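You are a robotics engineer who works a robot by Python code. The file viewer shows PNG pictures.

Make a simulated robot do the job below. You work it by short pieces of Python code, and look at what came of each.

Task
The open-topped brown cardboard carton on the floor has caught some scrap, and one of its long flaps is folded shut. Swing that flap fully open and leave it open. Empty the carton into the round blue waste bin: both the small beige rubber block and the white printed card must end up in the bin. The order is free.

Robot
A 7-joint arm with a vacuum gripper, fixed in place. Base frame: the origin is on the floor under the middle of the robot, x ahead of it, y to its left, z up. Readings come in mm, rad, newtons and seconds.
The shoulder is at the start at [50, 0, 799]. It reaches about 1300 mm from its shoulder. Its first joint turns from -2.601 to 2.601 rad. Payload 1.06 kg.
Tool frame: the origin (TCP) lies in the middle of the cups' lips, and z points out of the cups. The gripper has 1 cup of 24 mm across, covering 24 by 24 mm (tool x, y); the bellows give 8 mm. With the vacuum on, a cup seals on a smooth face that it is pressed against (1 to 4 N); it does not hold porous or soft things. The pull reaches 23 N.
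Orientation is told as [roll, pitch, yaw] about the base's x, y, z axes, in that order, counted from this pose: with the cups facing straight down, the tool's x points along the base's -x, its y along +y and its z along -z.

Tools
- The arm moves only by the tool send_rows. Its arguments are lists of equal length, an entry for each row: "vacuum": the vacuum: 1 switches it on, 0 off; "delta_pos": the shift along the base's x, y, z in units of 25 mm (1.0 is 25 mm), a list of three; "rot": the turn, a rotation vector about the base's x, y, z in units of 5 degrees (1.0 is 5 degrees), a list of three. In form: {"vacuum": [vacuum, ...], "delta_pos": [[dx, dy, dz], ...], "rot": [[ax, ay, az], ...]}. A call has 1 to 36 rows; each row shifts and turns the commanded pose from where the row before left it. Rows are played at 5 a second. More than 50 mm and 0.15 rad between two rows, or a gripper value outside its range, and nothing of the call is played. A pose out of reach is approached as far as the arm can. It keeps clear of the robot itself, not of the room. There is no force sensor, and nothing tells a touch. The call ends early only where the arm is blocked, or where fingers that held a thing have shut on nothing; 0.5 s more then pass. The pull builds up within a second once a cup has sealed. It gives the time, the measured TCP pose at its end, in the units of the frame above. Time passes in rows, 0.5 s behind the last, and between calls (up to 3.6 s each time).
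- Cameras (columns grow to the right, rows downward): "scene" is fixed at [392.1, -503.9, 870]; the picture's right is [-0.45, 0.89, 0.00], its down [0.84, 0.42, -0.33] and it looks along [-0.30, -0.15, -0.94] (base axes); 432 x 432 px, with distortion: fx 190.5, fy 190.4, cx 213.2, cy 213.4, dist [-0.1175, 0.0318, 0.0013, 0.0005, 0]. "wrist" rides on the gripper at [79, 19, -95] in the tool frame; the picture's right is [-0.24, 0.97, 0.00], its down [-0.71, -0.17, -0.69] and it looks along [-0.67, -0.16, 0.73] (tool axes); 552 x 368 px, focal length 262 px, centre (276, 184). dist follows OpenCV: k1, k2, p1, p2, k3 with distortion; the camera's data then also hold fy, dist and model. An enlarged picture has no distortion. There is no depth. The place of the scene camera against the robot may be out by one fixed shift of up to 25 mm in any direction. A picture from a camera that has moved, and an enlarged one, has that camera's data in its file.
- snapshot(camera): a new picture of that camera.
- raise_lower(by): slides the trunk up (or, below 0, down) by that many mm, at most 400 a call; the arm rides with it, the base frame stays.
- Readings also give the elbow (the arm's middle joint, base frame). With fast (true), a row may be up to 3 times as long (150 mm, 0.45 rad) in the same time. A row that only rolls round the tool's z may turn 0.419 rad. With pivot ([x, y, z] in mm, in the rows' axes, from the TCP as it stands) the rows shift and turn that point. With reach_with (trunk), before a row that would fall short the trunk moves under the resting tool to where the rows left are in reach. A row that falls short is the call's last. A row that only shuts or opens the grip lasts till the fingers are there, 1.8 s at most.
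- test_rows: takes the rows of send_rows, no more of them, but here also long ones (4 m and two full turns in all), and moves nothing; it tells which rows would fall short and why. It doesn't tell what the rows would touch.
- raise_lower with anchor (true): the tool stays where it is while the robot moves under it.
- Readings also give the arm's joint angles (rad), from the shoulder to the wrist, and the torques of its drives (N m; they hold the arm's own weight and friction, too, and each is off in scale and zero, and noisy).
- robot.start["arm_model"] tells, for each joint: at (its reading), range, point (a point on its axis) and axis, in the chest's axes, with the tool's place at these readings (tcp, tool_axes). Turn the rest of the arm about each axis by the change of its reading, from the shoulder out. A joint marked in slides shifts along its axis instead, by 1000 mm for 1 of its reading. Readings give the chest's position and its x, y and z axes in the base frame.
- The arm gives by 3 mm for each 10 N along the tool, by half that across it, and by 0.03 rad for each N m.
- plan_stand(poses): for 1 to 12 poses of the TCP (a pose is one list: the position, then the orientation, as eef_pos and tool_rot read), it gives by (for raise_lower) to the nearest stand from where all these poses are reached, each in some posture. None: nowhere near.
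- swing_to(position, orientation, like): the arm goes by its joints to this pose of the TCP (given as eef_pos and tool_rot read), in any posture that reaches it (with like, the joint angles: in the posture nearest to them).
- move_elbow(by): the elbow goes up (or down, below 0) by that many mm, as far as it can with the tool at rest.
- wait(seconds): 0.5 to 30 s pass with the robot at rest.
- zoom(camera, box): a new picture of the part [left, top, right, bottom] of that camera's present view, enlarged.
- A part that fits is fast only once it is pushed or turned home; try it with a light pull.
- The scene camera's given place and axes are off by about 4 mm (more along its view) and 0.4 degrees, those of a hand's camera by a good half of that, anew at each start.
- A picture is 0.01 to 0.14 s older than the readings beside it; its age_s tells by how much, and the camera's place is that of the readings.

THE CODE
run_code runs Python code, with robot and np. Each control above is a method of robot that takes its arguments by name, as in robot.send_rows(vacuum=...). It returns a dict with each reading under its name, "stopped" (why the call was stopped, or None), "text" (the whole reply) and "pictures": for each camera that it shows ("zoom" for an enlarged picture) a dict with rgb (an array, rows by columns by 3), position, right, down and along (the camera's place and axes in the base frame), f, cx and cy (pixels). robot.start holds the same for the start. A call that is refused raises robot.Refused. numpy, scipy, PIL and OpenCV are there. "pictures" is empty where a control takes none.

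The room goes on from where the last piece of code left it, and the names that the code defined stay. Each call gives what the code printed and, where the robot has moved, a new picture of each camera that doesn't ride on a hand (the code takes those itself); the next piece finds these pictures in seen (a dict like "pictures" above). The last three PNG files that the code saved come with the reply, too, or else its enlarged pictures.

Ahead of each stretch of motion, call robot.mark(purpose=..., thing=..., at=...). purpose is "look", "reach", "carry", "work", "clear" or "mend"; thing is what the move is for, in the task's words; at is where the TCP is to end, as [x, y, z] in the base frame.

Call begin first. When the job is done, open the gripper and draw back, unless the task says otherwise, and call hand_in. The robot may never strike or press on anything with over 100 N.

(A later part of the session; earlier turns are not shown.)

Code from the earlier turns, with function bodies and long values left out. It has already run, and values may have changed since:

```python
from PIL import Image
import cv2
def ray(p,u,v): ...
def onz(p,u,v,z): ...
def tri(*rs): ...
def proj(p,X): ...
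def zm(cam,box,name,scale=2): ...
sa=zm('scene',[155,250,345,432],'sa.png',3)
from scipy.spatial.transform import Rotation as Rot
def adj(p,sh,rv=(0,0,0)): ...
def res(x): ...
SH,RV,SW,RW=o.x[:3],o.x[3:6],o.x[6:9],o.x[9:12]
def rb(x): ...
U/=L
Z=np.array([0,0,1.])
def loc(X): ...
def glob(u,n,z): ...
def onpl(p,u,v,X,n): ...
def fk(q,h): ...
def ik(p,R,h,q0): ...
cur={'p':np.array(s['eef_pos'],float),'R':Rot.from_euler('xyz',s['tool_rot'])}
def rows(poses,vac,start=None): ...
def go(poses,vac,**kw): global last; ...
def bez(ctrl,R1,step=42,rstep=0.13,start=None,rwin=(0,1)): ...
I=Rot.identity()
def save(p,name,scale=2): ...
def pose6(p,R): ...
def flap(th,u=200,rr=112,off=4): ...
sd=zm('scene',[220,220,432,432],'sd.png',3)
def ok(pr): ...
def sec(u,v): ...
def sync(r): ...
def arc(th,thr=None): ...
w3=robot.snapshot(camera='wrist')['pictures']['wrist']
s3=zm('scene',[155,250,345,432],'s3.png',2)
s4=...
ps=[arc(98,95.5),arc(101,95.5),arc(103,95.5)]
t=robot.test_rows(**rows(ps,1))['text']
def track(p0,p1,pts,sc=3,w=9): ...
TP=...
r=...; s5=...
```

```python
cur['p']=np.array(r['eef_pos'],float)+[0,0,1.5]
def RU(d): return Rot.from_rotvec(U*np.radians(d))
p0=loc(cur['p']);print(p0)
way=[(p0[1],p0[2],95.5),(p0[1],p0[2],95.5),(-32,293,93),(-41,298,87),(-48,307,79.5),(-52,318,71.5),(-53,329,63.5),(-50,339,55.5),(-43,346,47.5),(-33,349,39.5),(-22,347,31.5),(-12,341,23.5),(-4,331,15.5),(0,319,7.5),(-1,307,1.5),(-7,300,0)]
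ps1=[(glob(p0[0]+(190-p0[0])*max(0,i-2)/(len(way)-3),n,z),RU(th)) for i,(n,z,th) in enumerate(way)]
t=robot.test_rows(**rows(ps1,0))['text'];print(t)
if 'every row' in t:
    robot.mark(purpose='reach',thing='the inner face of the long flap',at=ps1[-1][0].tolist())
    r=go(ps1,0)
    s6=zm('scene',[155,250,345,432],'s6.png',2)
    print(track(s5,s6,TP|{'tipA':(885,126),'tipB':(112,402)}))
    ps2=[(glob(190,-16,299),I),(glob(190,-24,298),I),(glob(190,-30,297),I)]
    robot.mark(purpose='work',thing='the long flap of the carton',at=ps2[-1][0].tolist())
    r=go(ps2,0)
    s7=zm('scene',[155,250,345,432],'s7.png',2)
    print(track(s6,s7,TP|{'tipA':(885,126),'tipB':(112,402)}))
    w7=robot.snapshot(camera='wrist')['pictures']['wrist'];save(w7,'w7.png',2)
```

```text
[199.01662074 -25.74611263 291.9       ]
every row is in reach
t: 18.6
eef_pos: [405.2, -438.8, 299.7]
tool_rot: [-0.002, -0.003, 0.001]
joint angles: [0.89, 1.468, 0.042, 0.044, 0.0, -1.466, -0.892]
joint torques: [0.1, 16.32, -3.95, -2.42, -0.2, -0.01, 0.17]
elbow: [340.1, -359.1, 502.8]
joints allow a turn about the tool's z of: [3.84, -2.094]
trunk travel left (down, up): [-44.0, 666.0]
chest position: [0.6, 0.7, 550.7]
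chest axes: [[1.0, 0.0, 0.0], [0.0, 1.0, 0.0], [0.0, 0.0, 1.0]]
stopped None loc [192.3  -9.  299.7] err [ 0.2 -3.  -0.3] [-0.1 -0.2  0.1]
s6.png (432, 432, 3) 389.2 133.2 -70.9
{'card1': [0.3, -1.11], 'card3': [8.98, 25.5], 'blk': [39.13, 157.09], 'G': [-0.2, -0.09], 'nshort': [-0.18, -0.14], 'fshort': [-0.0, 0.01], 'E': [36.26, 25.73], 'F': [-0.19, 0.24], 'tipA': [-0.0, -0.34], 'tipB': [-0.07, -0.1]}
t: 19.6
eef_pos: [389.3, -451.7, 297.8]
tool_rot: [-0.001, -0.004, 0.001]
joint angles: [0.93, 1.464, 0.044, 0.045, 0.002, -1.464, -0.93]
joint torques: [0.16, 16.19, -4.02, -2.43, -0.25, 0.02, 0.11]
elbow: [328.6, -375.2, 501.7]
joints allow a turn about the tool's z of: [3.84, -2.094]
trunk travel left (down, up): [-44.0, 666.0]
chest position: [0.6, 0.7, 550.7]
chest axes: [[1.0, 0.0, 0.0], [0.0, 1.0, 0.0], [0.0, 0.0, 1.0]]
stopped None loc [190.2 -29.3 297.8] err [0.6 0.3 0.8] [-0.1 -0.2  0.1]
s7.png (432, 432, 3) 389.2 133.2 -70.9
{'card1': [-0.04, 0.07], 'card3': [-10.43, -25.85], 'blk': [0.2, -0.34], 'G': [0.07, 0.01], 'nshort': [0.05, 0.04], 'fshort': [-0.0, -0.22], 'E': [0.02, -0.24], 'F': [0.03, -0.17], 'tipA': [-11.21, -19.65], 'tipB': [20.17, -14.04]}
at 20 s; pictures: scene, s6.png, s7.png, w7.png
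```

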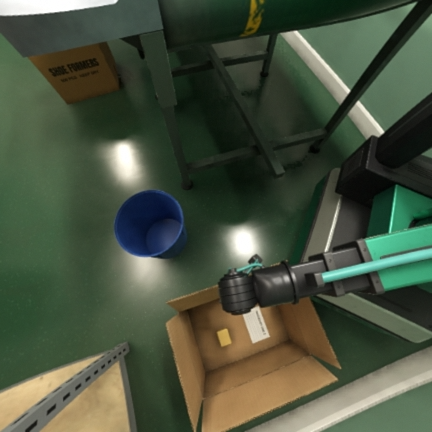

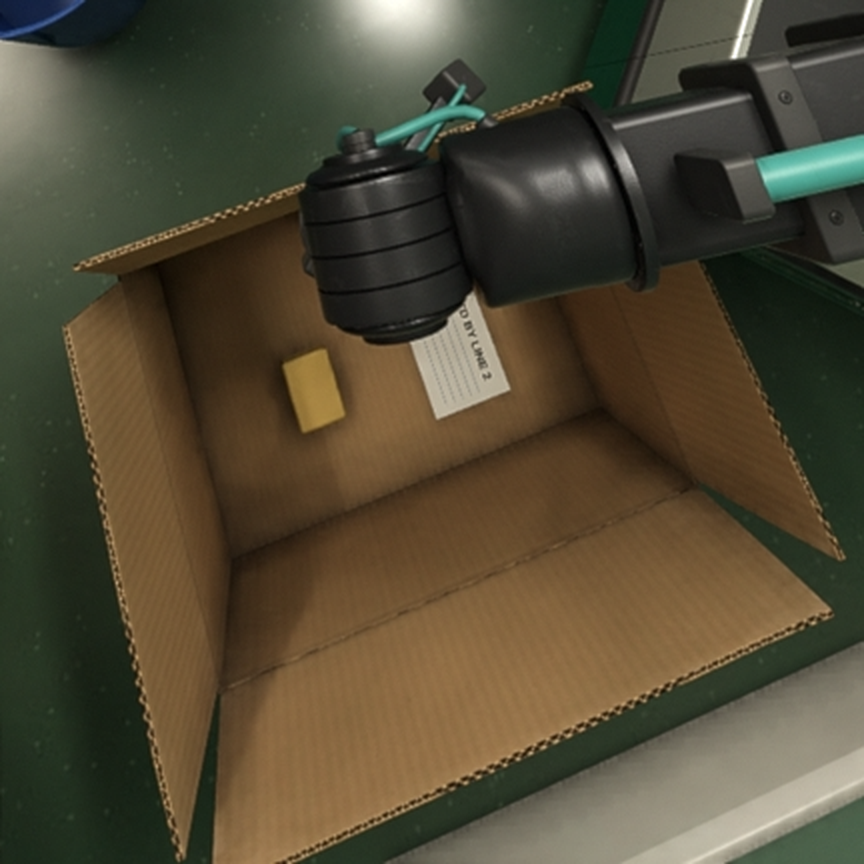

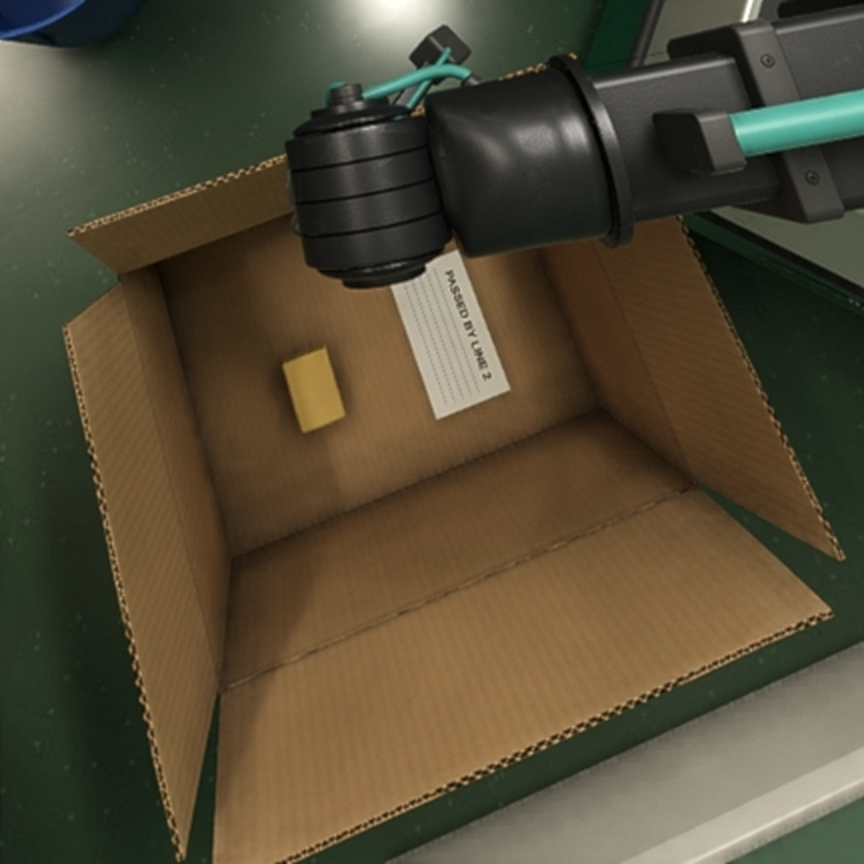

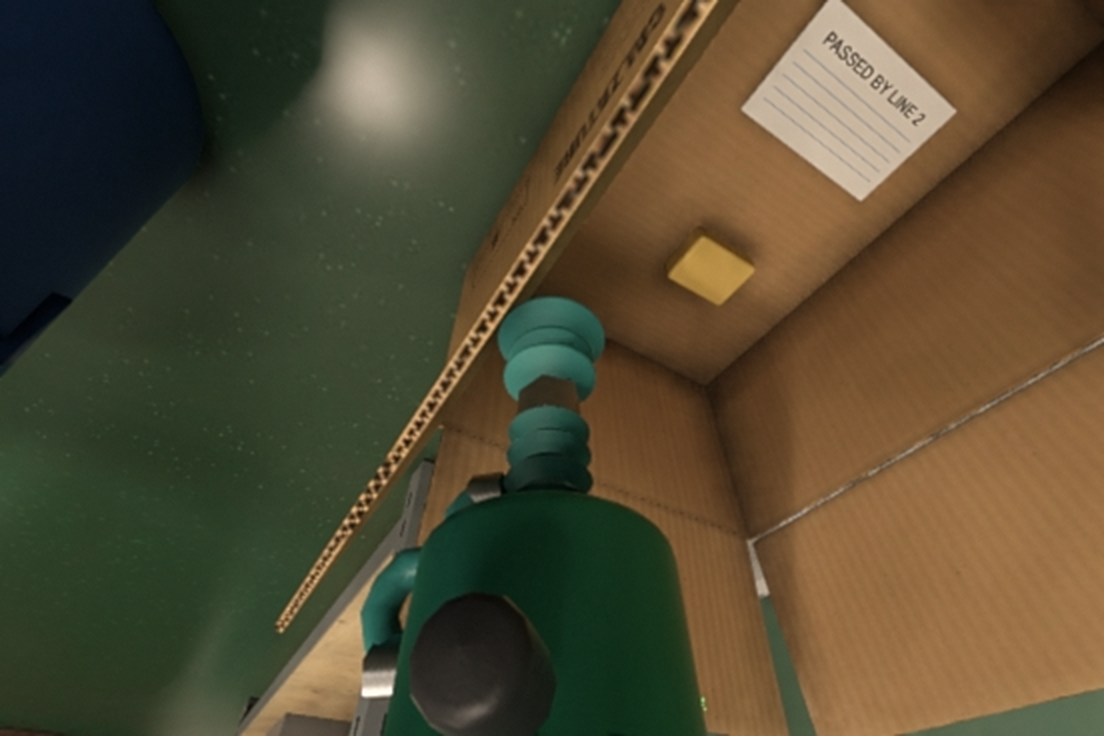

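```python
def push(th,rr=119): 
    t=np.radians(th);return (glob(190,-5+rr*np.cos(t)+12,184+rr*np.sin(t)),I)
TQ={'G':(1248,920),'nshort':(1266,838),'F':(330,1038),'fshort':(98,492),'card1':(655,628)}
th=108
robot.mark(purpose='work',thing='the long flap of the carton',at=push(150)[0].tolist())
while th<175:
    ps=[push(th+5),push(th+10)];th+=10
    r=robot.send_rows(**rows(ps,0));cur['p'],cur['R']=ps[-1]
    s8=robot.zoom(camera='scene',box=[155,250,345,432])['pictures']['zoom']
    tr=track(s7,s8,TQ);m=np.median([np.linalg.norm(v) for v in tr.values()])
    print(th,loc(r['eef_pos']).round(1),r['stopped'],r['t'],tr)
    if m>1.0 or r['stopped']: break
print(r['text'])
save(s8,'s8.png',2);w8=robot.snapshot(camera='wrist')['pictures']['wrist'];save(w8,'w8.png',2)
```

```text
118 [190.4 -51.7 289.6] None 20.4 {'G': [0.05, -0.01], 'nshort': [0.03, 0.03], 'F': [0.07, -0.09], 'fshort': [-0.0, -0.06], 'card1': [0.0, 0.02]}
128 [188.9 -66.7 277.4] None 21.2 {'G': [0.06, 0.0], 'nshort': [0.03, 0.06], 'F': [0.11, -0.15], 'fshort': [0.02, -0.08], 'card1': [-0.01, 0.06]}
138 [190.  -82.9 263.5] None 22.0 {'G': [0.07, 0.01], 'nshort': [0.04, 0.01], 'F': [0.1, -0.2], 'fshort': [0.02, -0.08], 'card1': [-0.03, 0.21]}
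148 [191.2 -96.4 247.6] None 22.8 {'G': [0.08, 0.03], 'nshort': [0.06, 0.02], 'F': [0.12, -0.22], 'fshort': [-0.02, -0.09], 'card1': [-0.04, 0.25]}
158 [ 189.7 -105.6  230.7] None 23.5 {'G': [0.48, -9.63], 'nshort': [0.19, -9.8], 'F': [-2.47, -1.95], 'fshort': [-2.83, -11.99], 'card1': [0.97, 2.07]}
t: 23.5
eef_pos: [335.1, -505.3, 230.7]
tool_rot: [-0.001, -0.003, 0.001]
joint angles: [1.058, 1.354, 0.056, 0.058, 0.002, -1.353, -1.058]
joint torques: [0.99, 14.28, -7.67, -4.8, -0.23, 0.02, 0.1]
elbow: [286.8, -422.0, 446.6]
joints allow a turn about the tool's z of: [4.014, -1.92]
trunk travel left (down, up): [-44.0, 666.0]
chest position: [0.5, 0.7, 550.7]
chest axes: [[1.0, 0.0, 0.0001], [0.0, 1.0, -0.0001], [-0.0001, 0.0001, 1.0]]
at 24 s; pictures: scene, s8.png, w8.png
```

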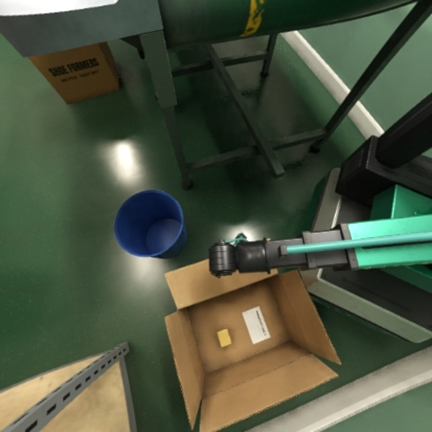

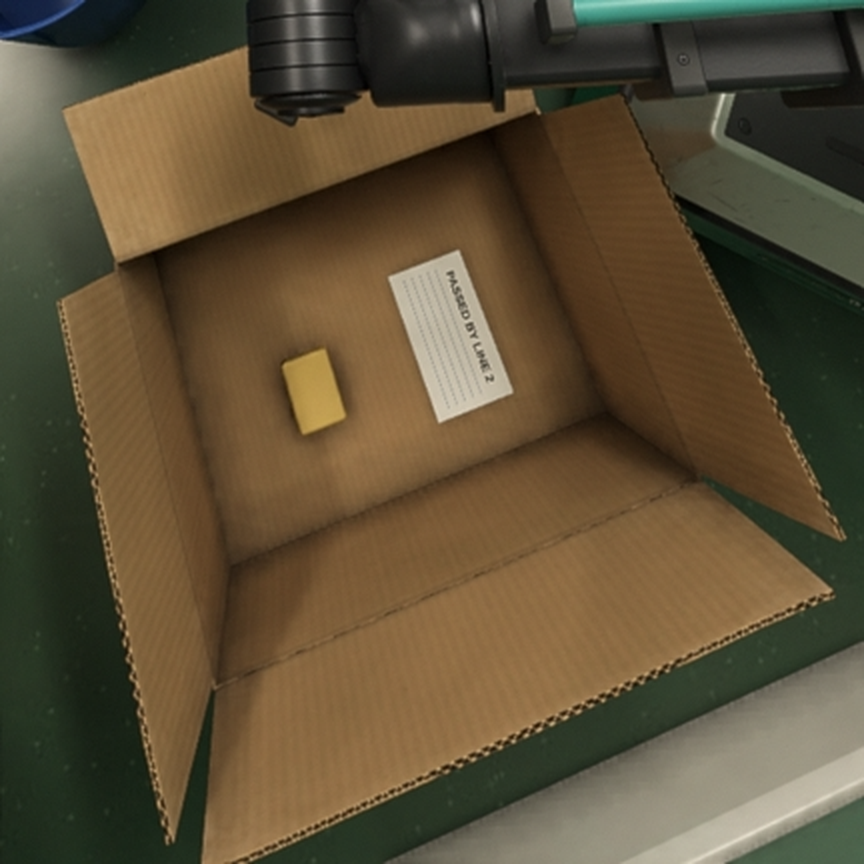

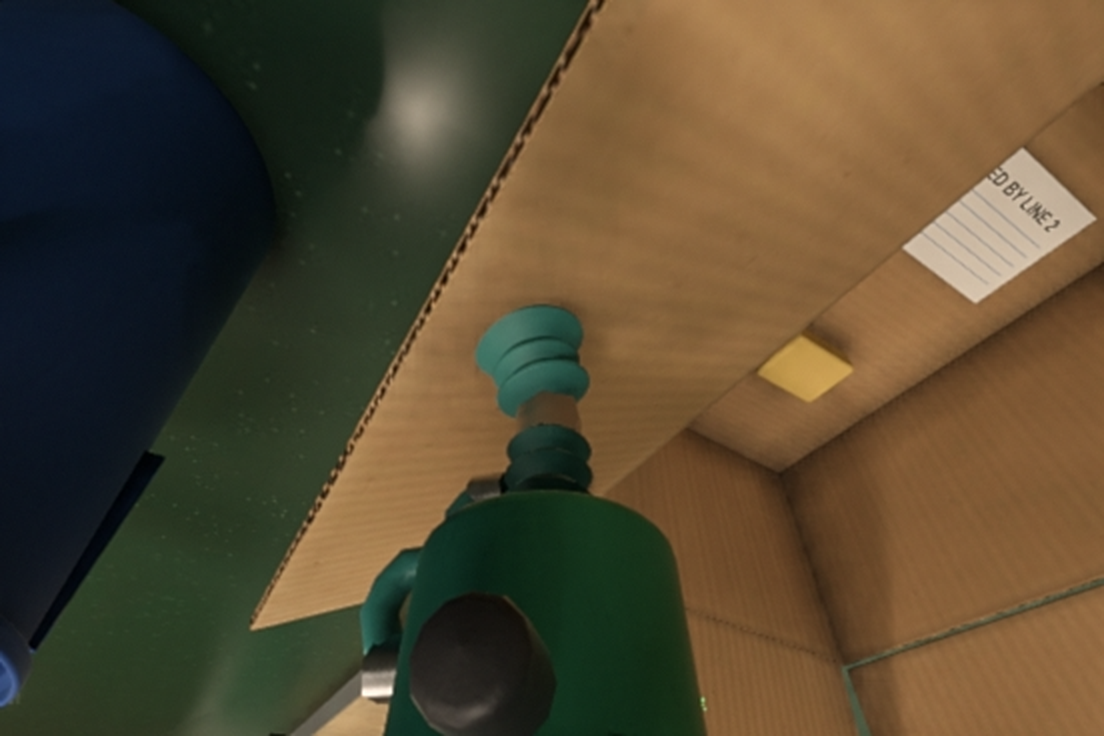

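```python
h=550.7
def wp(yaw,sl,Rh=620): return np.array([50+Rh*np.cos(np.radians(yaw)),-Rh*np.sin(np.radians(yaw)),h-Rh*np.tan(np.radians(sl))-193])
LIM={}
for yaw in (0,10,20,24,27,30,33,36):
    a_,b_=28,48
    for i in range(7):
        m=(a_+b_)/2
        if 'would fall short' not in robot.test_rows(**rows([(wp(yaw,20),I),(wp(yaw,m),I)],0))['text']: a_=m
        else: b_=m
    LIM[yaw]=a_
print(LIM)
a7=adj(s5,SH,RV);w7a=adj(w7,SW,RW)
for nm,p,q in [('c1',(655,629),(861,200)),('c2',(765,584),(957,110)),('c4',(581,414),(741,108)),('b_near_lo',(486,522),(703,234)),('b_far_lo',(422,545),(667,273)),('b_far_hi',(453,651),(720,306)),('b_near_hi',(519,625),(756,269)),('inF',(345,840),(706,385)),('F',(330,1038),(750,541))]:
    X,e=tri(ray(a7,p[0]/3,p[1]/3),ray(w7a,q[0]/2,q[1]/2));print(nm,loc(X).round(1),np.round(e,1),'| scene z4',loc(onz(a7,p[0]/3,p[1]/3,5)).round(1),'wrist z4',loc(onz(w7a,q[0]/2,q[1]/2,5)).round(1))
print('c3',loc(onz(a7,688/3,375/3,5)))
print('short tip',loc(onz(a7,950/3,175/3,319)),loc(onz(a7,1264/3,838/3,319)))
print('wall',loc(onz(a7,1296/3,962/3,0)),loc(onz(a7,580/3,1296/3,0)))
sf=zm('scene',[200,215,432,300],'sf.png',3)
```

```text
{0: 41.90625, 10: 40.03125, 20: 37.375, 24: 35.96875, 27: 34.875, 30: 33.78125, 33: 32.6875, 36: 31.59375}
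c1 [152.9 232.6   2.4] [0.6 0.6] | scene z4 [153.6 231.5   5. ] wrist z4 [152.1 230.8   5. ]
c2 [ 75.3 232.5   2.1] [1.1 1.1] | scene z4 [ 76.9 231.2   5. ] wrist z4 [ 74.5 230.5   5. ]
c4 [153.1 104.3  -2.9] [0.1 0.1] | scene z4 [153.8 102.7   5. ] wrist z4 [152.3 100.8   5. ]
b_near_lo [235.6 139.   16.3] [0. 0.] | scene z4 [235.7 141.7   5. ] wrist z4 [239.1 145.4   5. ]
b_far_lo [278.9 138.   16.9] [0. 0.] | scene z4 [279.6 140.7   5. ] wrist z4 [283.9 144.6   5. ]
b_far_hi [278.5 196.4  22.8] [0.1 0.1] | scene z4 [279.6 201.8   5. ] wrist z4 [286.  209.4   5. ]
b_near_hi [235.3 197.   20.5] [0.4 0.4] | scene z4 [235.1 202.    5. ] wrist z4 [240.3 207.9   5. ]
inF [374.  274.6  -0.7] [0.6 0.6] | scene z4 [373.4 272.    5. ] wrist z4 [370.  270.1   5. ]
F [373.8 272.4 180.4] [0.4 0.4] | scene z4 [409.5 357.3   5. ] wrist z4 [582.1 554.3   5. ]
c3 [ 76.32688443 103.63909132   5.        ]
short tip [-15.99512166   4.48617548 319.        ] [-18.40904229 264.26540711 319.        ]
wall [-143.92190744  508.81024964    0.        ] [312.23182043 508.24662494   0.        ]
sf.png (432, 432, 3) 318.9 22.6 134.1
at 24 s; pictures: scene, sf.png
```

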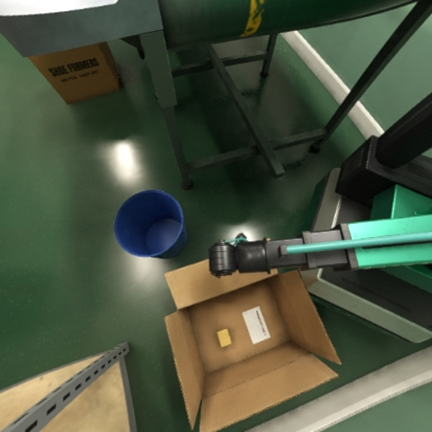

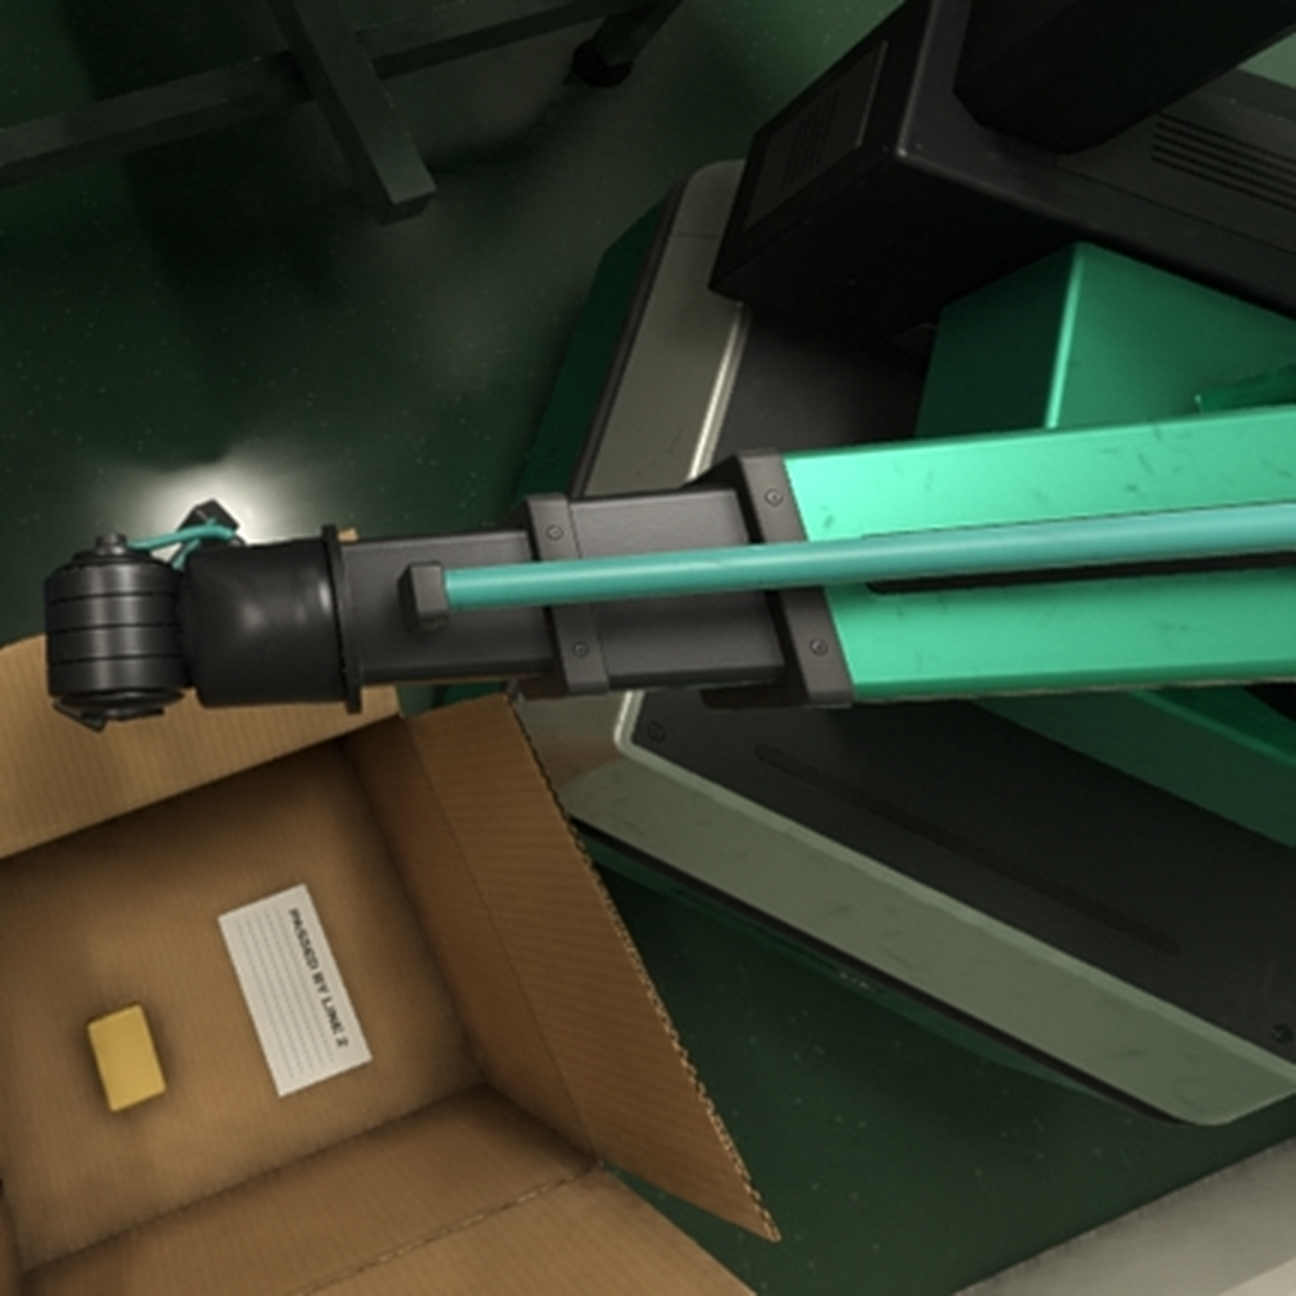

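```python
def frame(q,h,eef):
    tp,_,Ts=fk(q,h);W=Ts[5]+(np.array(eef)-tp);S=Ts[1]
    ax=(W-S)/np.linalg.norm(S-W);side=np.cross(Z,ax);side/=np.linalg.norm(side);up=np.cross(ax,side);return S,np.array([ax,side,up]),np.linalg.norm(S-W)
S,M,D=frame(r['joint angles'],550.7,r['eef_pos']);f_=adj(sf,SH,RV);print(D)
for nm,uv,t in [('ocol',(745,455),44),('ocol',(782,455),44),('ocol',(812,695),44),('ocol',(850,695),44),('outer',(1100,428),41),('outer',(1100,672),41),('mcol',(528,495),39),('mcol',(566,493),39),('mcol',(566,688),39),('mcol',(605,686),39),('mid',(650,495),35),('mid',(650,675),35),('inn',(450,538),30),('inn',(450,670),30),('ring',(330,525),0),('ring',(355,712),0)]:
    print(nm,(M@(onpl(f_,uv[0]/3,uv[1]/3,S+M[2]*t,M[2])-S)).round(1))
def boxes(D):
    e=(D-479)/2
    return [(100,310,42,42),(310,326,45,45),(326,326+e+2,35,35),(326+e+2,326+e+22,38.5,38.5),(326+e+22,D-100,30,30)]
def over(p,q,h,eef,name,sc):
    S,M,D=frame(q,h,eef);pa=adj(p,SH,RV)
    im=np.array(Image.fromarray(p['rgb']).resize((432*sc,432*sc),Image.LANCZOS)).astype(float);im=(255*(im/255)**0.55).astype(np.uint8).copy()
    for x0,x1,w,hh in boxes(D):
        c=[[S+M.T@[x,sy*w,sz*hh] for sy,sz in((1,1),(1,-1),(-1,-1),(-1,1))] for x in(x0,x1)]
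        pp=[[tuple(int(round(v)) for v in proj(pa,X)*sc) for X in cc] for cc in c]
        for i in range(4):
            cv2.line(im,pp[0][i],pp[1][i],(255,0,0),1);cv2.line(im,pp[1][i],pp[1][(i+1)%4],(255,255,0),1)
    Image.fromarray(im).save(name)
over(sf,r['joint angles'],550.7,r['eef_pos'],'o1.png',3)
over(sd,[0.695, 1.037, 0.087, 0.091, -0.002, -1.037, -0.695],799.2,[485.5, -362.9, 270.1],'o2.png',3)
over(s3,[0.867, 1.323, 0.052, 0.054, 0.511, -1.393, -0.984],550.7,[484.7, -369.4, 236.9],'o3.png',3)
```

```text
593.7094335703931
ocol [333.3 -44.   44. ]
ocol [320.6 -42.6  44. ]
ocol [334.4  46.6  44. ]
ocol [322.4  47.3  44. ]
outer [212.7 -42.3  41. ]
outer [242.5  43.9  41. ]
mcol [413.9 -36.9  39. ]
mcol [399.4 -36.3  39. ]
mcol [415.   39.4  39. ]
mcol [401.1  39.4  39. ]
mid [367.3 -33.2  35. ]
mid [383.2  36.2  35. ]
inn [445.5 -23.5  30. ]
inn [454.6  29.8  30. ]
ring [491.4 -39.2   0. ]
ring [491.9  43.6   0. ]
at 24 s; pictures: o1.png, o2.png, o3.png
```

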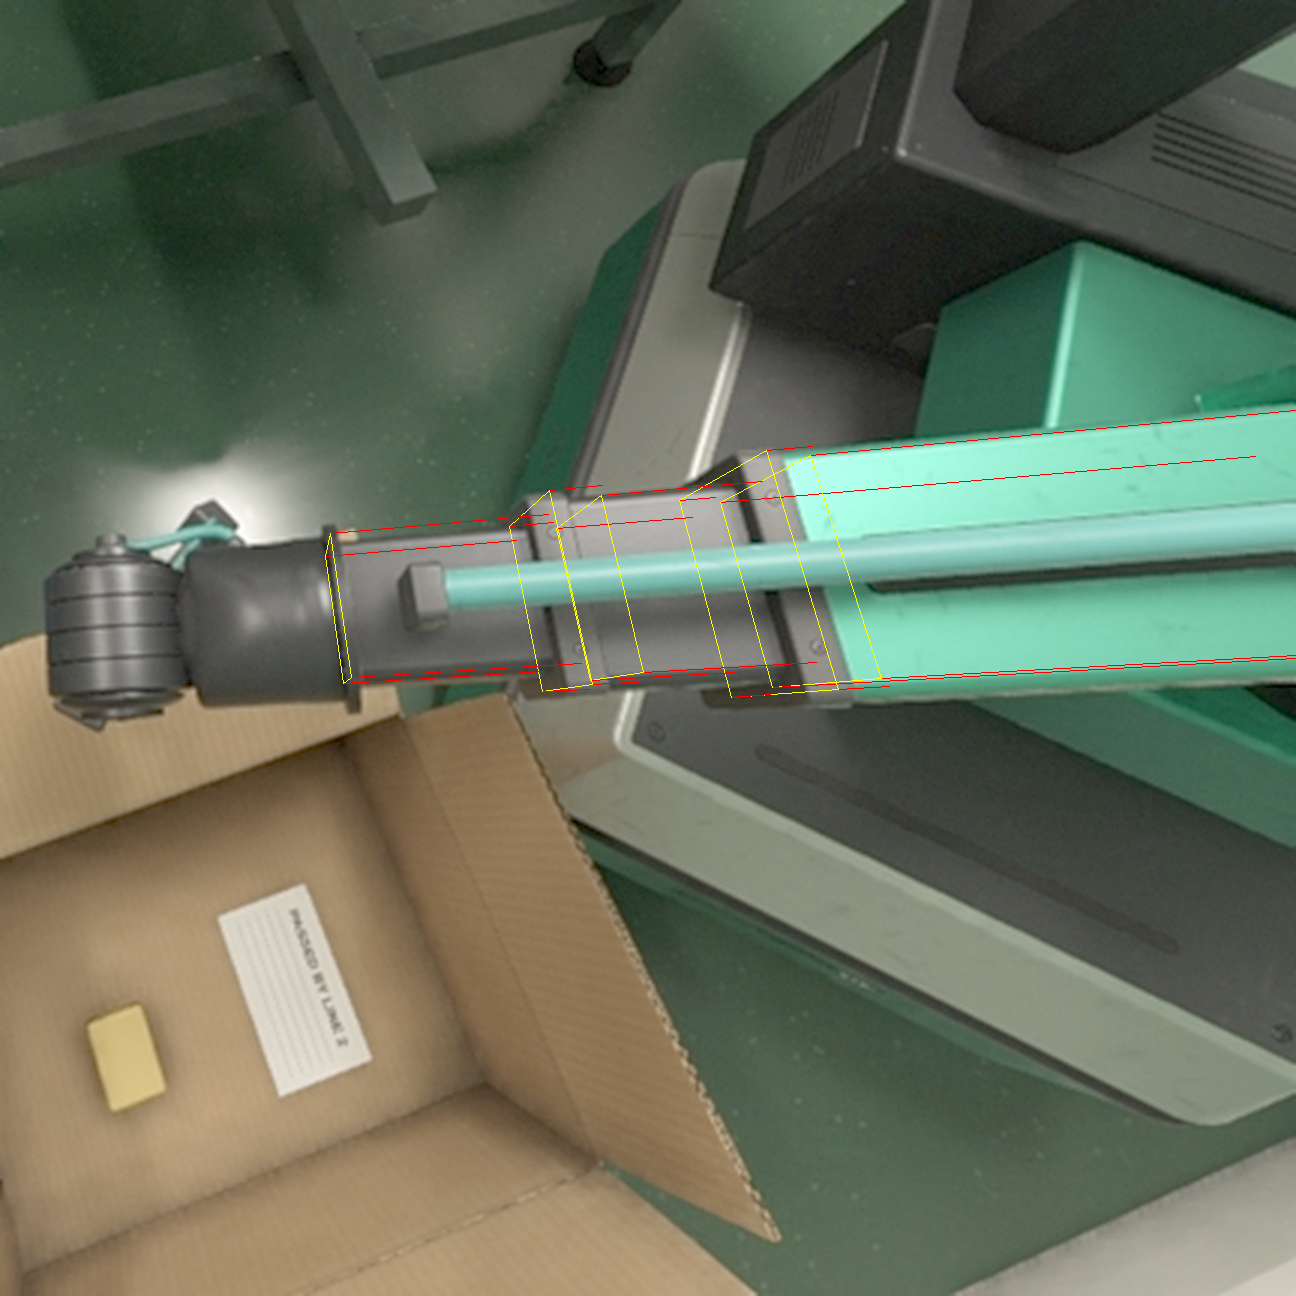

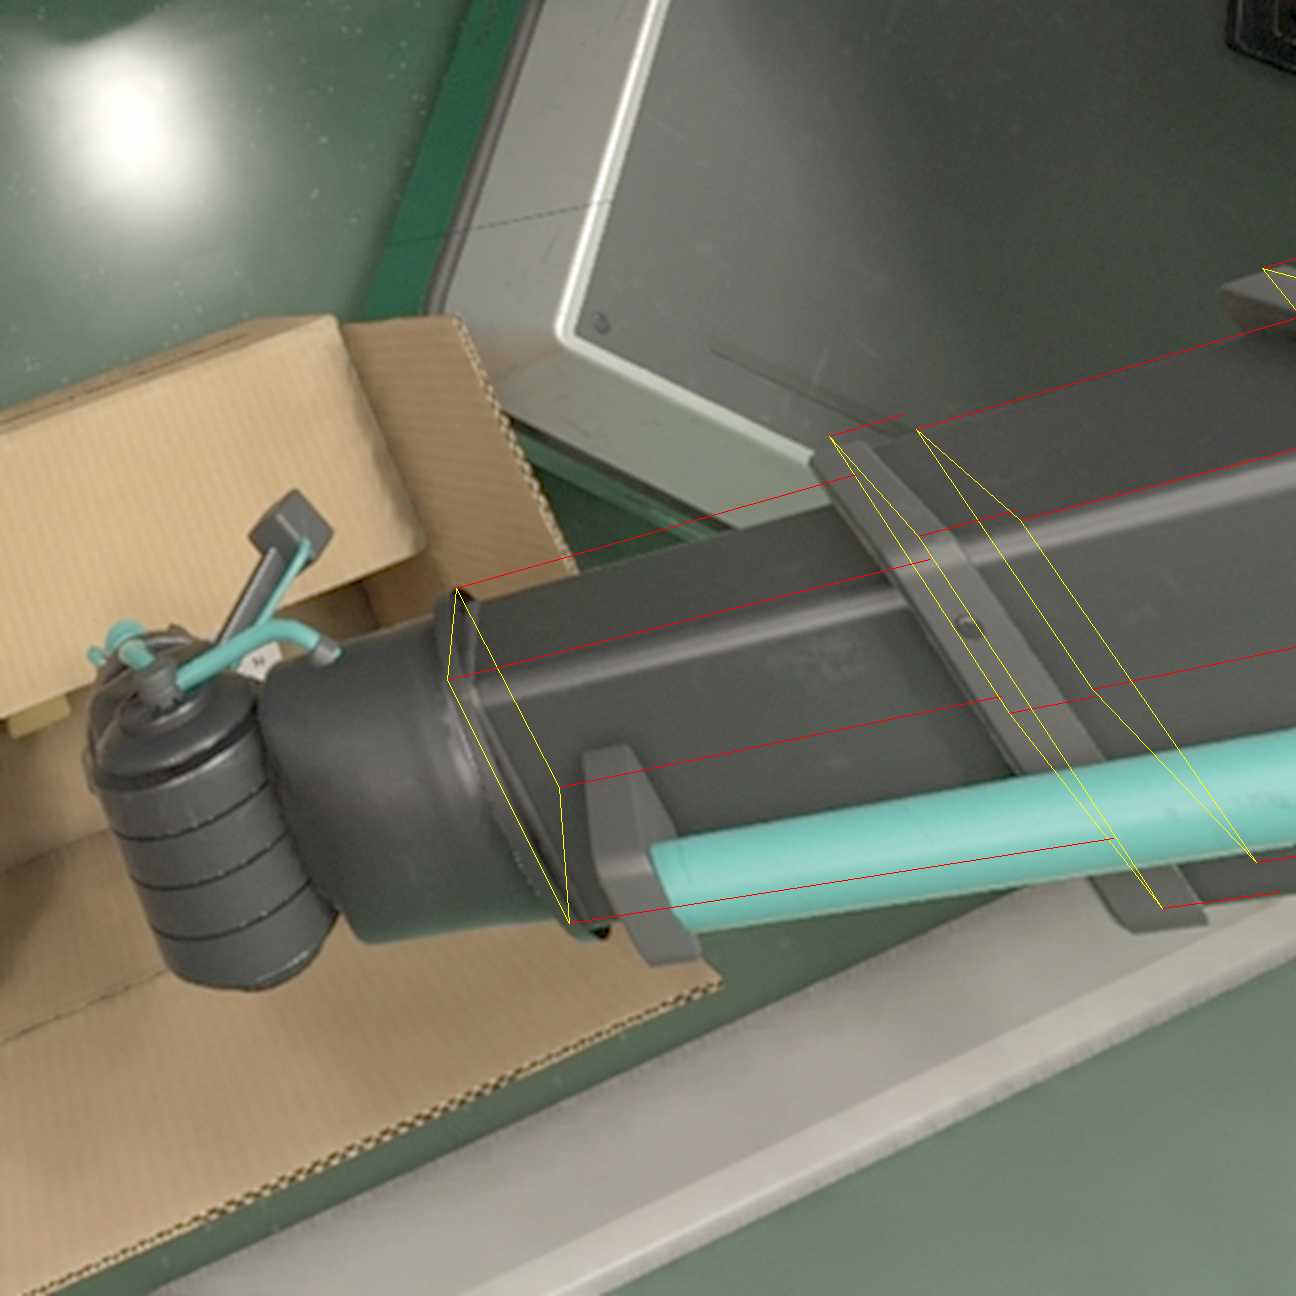

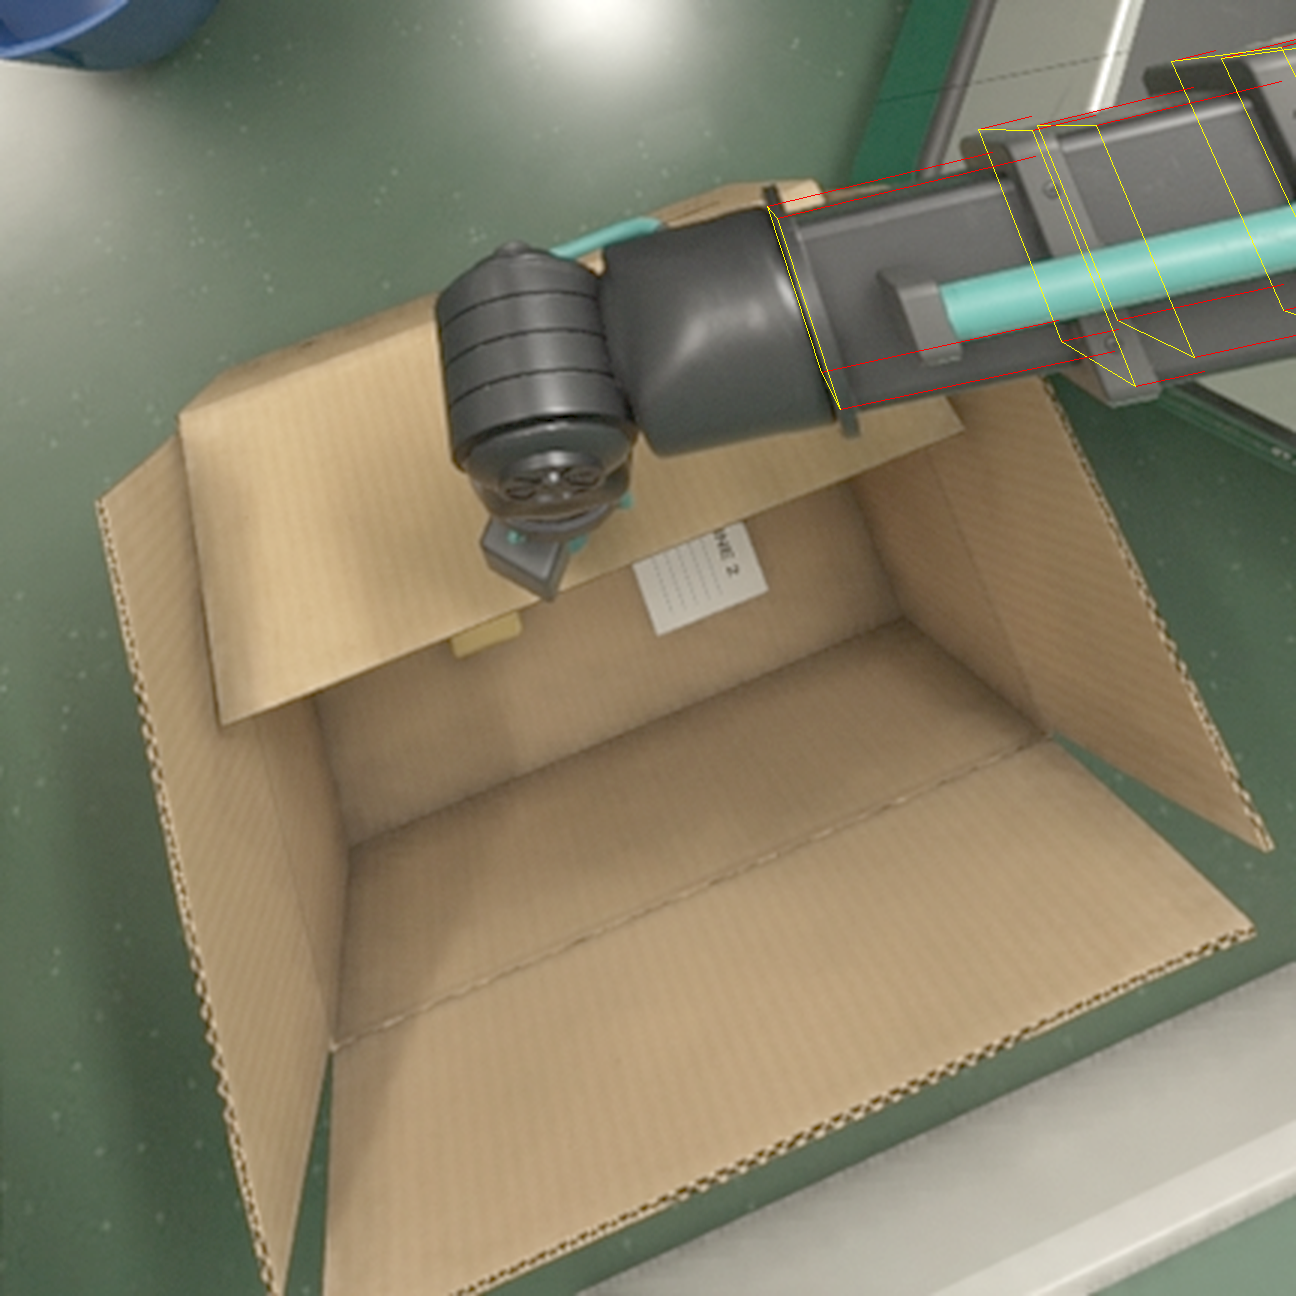

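```python
def boxes(D):
    e=(D-479)/2
    return [(100,320,43,43),(320,335,46,46),(335,343+e,35,35),(343+e,358+e,39,39),(358+e,D-104,29,29),(D-104,D-98,38,42),(D-98,D+30,33,38)]
def armf(p,R,h):
    W=p+R.apply([0,0,193]);S=np.array([50.5,0.6,h]);D=np.linalg.norm(W-S)
    ax=(W-S)/D;side=np.cross(Z,ax);side/=np.linalg.norm(side);up=np.cross(ax,side)
    yaw=np.degrees(np.arctan2(-ax[1],ax[0]));sl=np.degrees(np.arcsin(-ax[2]));pitch=np.degrees(np.arccos(ax@R.apply([0,0,-1])))
    return S,np.array([ax,side,up]),D,yaw,sl,pitch
def lim(yaw): return np.interp(yaw,list(LIM)+[40,50,70],list(LIM.values())+[30.5,29.3,31])
def edge(al): 
    t=np.radians(al);return np.array([glob(0-137*np.sin(t),n,184+137*np.cos(t)) for n in np.arange(0,270,3.)])
OPP=np.array([glob(u,284,320) for u in np.arange(0,373,3.)])
def clear(p,R,h,pts):
    S,M,D,yaw,sl,pitch=armf(p,R,h);X=(pts-S)@M.T;best=1e9
    for x0,x1,w,hh in boxes(D):
        d=np.c_[np.maximum(np.maximum(x0-X[:,0],X[:,0]-x1),0),np.abs(X[:,1])-w,np.abs(X[:,2])-hh]
        out=np.linalg.norm(np.maximum(d,0),axis=1);ins=np.where(out==0,-(X[:,2]+hh),out);best=min(best,ins.min())
    return best
def tilt(p,b,az=0):
    rad=p-np.array([50,0,p[2]]);rad/=np.linalg.norm(rad);rad=Rot.from_rotvec(Z*np.radians(az)).apply(rad)
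    return Rot.from_rotvec(np.cross(Z,rad)*np.radians(b))
def hmax(p,R):
    W=p+R.apply([0,0,193]);yaw=np.degrees(np.arctan2(-W[1],W[0]-50));return W[2]+np.hypot(W[0]-50,W[1])*np.tan(np.radians(lim(yaw)-0.2))
for nm,p in [('card',glob(138,216,2)),('block',glob(259,168,18))]:
    for b,az in [(0,0),(10,0),(15,0),(15,20),(20,0),(20,20),(25,20),(30,20)]:
        R=tilt(p,b,az);hh=hmax(p,R)
        print(nm,b,az,round(hh),[round(clear(p,R,hh,edge(al))) for al in (7.5,15,20,25,30,35,40,45)])
```

```text
card 0 0 565 [-48, -42, -32, -17, -6, 5, 16, 28]
card 10 0 585 [-37, -25, -11, 0, 10, 21, 33, 45]
card 15 0 593 [-32, -14, -4, 6, 16, 28, 39, 51]
card 15 20 600 [-32, -20, -5, 4, 15, 26, 38, 50]
card 20 0 599 [-27, -9, 1, 11, 21, 33, 44, 56]
card 20 20 608 [-29, -16, -1, 9, 20, 31, 43, 54]
card 25 20 615 [-26, -8, 2, 13, 23, 35, 46, 58]
card 30 20 620 [-25, -6, 4, 15, 25, 37, 48, 60]
block 0 0 610 [18, 31, 40, 50, 60, 71, 82, 94]
block 10 0 628 [34, 46, 55, 65, 75, 86, 97, 109]
block 15 0 635 [39, 52, 61, 70, 81, 92, 103, 114]
block 15 20 642 [39, 52, 61, 71, 81, 92, 103, 115]
block 20 0 640 [43, 56, 65, 75, 85, 96, 107, 119]
block 20 20 649 [44, 56, 65, 75, 86, 97, 108, 119]
block 25 20 655 [47, 59, 68, 78, 89, 100, 111, 123]
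block 30 20 658 [48, 61, 70, 80, 90, 101, 113, 124]
at 24 s; pictures: none, as the robot has not moved
```

```python
robot.mark(purpose='clear',thing='the long flap of the carton',at=(cur['p']+[0,0,30]).tolist())
r=robot.raise_lower(by=30);print(r['text']);h=r['chest position'][2]
cur['p']=np.array(r['eef_pos'],float)
s9=zm('scene',[155,250,345,432],'s9.png',3)
print(track(s7,s9,TQ))
def RZ(d): return Rot.from_rotvec(Z*np.radians(d))
def sp(al,R,n=225,rr=120,gap=0):
    t=np.radians(al);nr=U*np.cos(t)+Z*np.sin(t)
    c=glob(1-rr*np.sin(t),n,184+rr*np.cos(t))+nr*(2+gap)
    tz=R.apply([0,0,1]);d=nr-(nr@tz)*tz;d/=np.linalg.norm(d)
    return (c+12*d,R)
for b in (35,40,44):
  for yw in (0,20,-30):
    R=tilt(glob(-60,225,290),b)*RZ(yw)
    ps=bez([glob(150,120,300),sp(7.5,R,gap=8)[0]],R)+[sp(x,R) for x in (10,14,20,27,34,40)]
    print(b,yw,len(ps),np.round(armf(*ps[-1],h)[2:]),loc(ps[-1][0]).round(),robot.test_rows(**rows(ps,0))['text'][:150])
```

```text
t: 24.5
eef_pos: [335.1, -505.5, 258.7]
tool_rot: [-0.001, -0.003, 0.001]
joint angles: [1.058, 1.36, 0.056, 0.058, 0.002, -1.358, -1.059]
joint torques: [0.59, 16.86, -7.93, -5.22, -0.13, -0.11, 0.12]
elbow: [286.4, -421.5, 468.2]
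trunk travel left (down, up): [-74.0, 636.0]
chest position: [0.4, -0.2, 576.0]
chest axes: [[1.0, -0.0001, 0.0001], [0.0001, 1.0, 0.0], [-0.0001, 0.0, 1.0]]
s9.png (432, 432, 3) 389.2 133.2 -70.9
{'G': [0.44, 0.79], 'nshort': [0.13, 0.1], 'F': [0.13, -0.13], 'fshort': [-0.03, -0.08], 'card1': [-0.07, 0.25]}
35 0 17 [479.  16.  17. 108.] [-66. 218. 274.] would fall short: row 11, 17 (row 11: the arm would meet the robot's body; short by 17.0 mm and 0.035 rad; the last pose is in reach with the trunk mo
35 20 17 [479.  16.  17. 108.] [-66. 218. 274.] would fall short: row 11, 17 (row 11: the arm would meet the robot's body; short by 5.0 mm and 0.017 rad; the last pose is in reach with the trunk mov
35 -30 17 [479.  16.  17. 108.] [-66. 218. 274.] would fall short: row 17 (row 17: joint 3, 4 at its end (1 is at the shoulder); short by 12.0 mm and 0.0 rad; the last pose is in reach with the trunk
40 0 17 [493.  16.  18. 112.] [-67. 216. 275.] would fall short: row 9, 10, 11 (row 9: the arm would meet the robot's body; short by 10.0 mm and 0.017 rad; the last pose is in reach with the trunk 
40 20 17 [493.  16.  18. 112.] [-67. 216. 275.] would fall short: row 10, 11, 12, 13, 14, 15, 16, 17 (row 10: the arm would meet the robot's body; short by 9.0 mm and 0.017 rad; the last pose is in 
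40 -30 17 [493.  16.  18. 112.] [-67. 216. 275.] would fall short: row 10, 11 (row 10: the arm would meet the robot's body; short by 22.0 mm and 0.052 rad; another posture of the arm reaches the last
44 0 17 [503.  16.  19. 115.] [-68. 215. 276.] would fall short: row 9, 10, 11 (row 9: the arm would meet the robot's body; short by 40.0 mm and 0.07 rad; the last pose is in reach with the trunk m
44 20 17 [503.  16.  19. 115.] [-68. 215. 276.] would fall short: row 10, 11, 12, 13, 14, 15, 16, 17 (row 10: the arm would meet the robot's body; short by 20.0 mm and 0.052 rad; the last pose is in
44 -30 17 [503.  16.  19. 115.] [-68. 215. 276.] would fall short: row 9, 10, 11 (row 9: the arm would meet the robot's body; short by 21.0 mm and 0.052 rad; the last pose is in reach with the trunk
at 24 s; pictures: scene, s9.png
```

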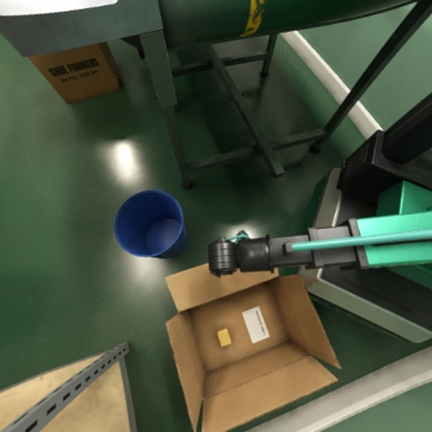

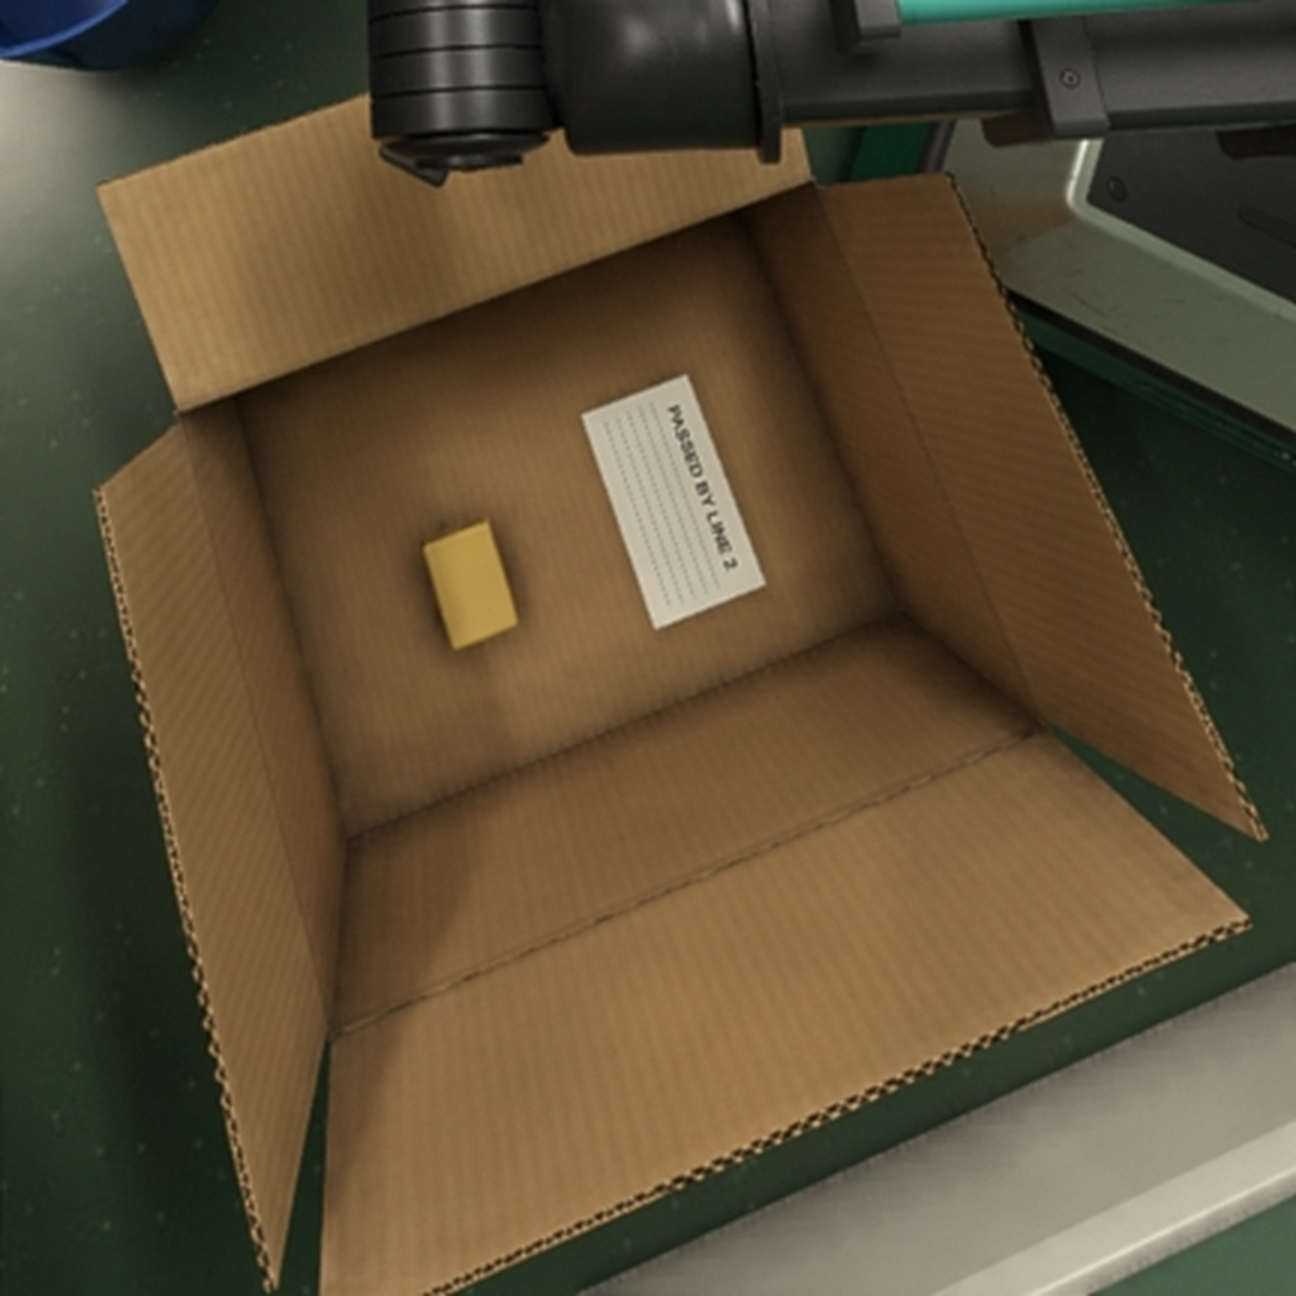

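```python
def Rb(b): return tilt(glob(-60,225,290),b)
psA=bez([glob(150,120,305),sp(7.5,Rb(27),gap=12)[0]],Rb(27))+[sp(9,Rb(29)),sp(14,Rb(30.5))]
psB=[sp(19,Rb(32)),sp(26,Rb(34.5)),sp(33,Rb(37)),sp(38,Rb(38.5))]
for x in psA[-4:]+psB: print(np.round(armf(*x,h)[2:]),loc(x[0]).round(),round(clear(*x,h,OPP)))
t=robot.test_rows(**rows(psA+psB,0))['text'];print(t)
if 'every row' in t:
    robot.mark(purpose='reach',thing="the carton's near short flap, in the way of the arm to the card",at=psA[-1][0].tolist())
    r=go(psA,0)
    s10=zm('scene',[155,250,345,432],'s10.png',3)
    print(track(s9,s10,{'F':(330,1038),'fshort':(98,492),'blk':(453,651),'tipB':(96,185),'ns0':(950,175)}))
    w10=robot.snapshot(camera='wrist')['pictures']['wrist'];save(w10,'w10.png',2)
```

```text
[519.  22.  11. 104.] [ 26. 212. 301.] 112
[514.  20.  12. 105.] [ 10. 223. 300.] 109
[508.  19.  12. 107.] [ -5. 223. 298.] 103
[504.  18.  13. 107.] [-15. 223. 296.] 99
[500.  18.  14. 108.] [-26. 222. 293.] 93
[497.  17.  15. 109.] [-40. 220. 288.] 83
[494.  17.  16. 111.] [-53. 219. 282.] 71
[491.  16.  18. 111.] [-63. 217. 277.] 63
every row is in reach
t: 27.4
eef_pos: [423.8, -129.0, 294.6]
tool_rot: [0.151, 0.508, 0.043]
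joint angles: [0.319, 1.344, 0.012, 0.014, -0.028, -1.873, -0.323]
joint torques: [0.68, 13.56, -7.72, -4.72, -0.08, -0.4, 0.14]
elbow: [424.1, -123.5, 486.0]
joints allow a turn about the tool's z of: [3.316, -2.618]
trunk travel left (down, up): [-74.0, 636.0]
chest position: [0.4, -0.2, 576.1]
chest axes: [[1.0, 0.0, 0.0001], [0.0, 1.0, 0.0], [-0.0001, 0.0, 1.0]]
stopped None loc [-13.4 223.4 294.6] err [ 2.  -0.8 -1.5] [-0.3 -0.2  0.3]
s10.png (432, 432, 3) 389.2 133.2 -70.9
{'F': [0.13, -0.27], 'fshort': [0.01, -0.1], 'blk': [-0.18, 0.2], 'tipB': [-0.08, 0.01], 'ns0': [-31.43, -60.51]}
at 27 s; pictures: scene, s10.png, w10.png
```

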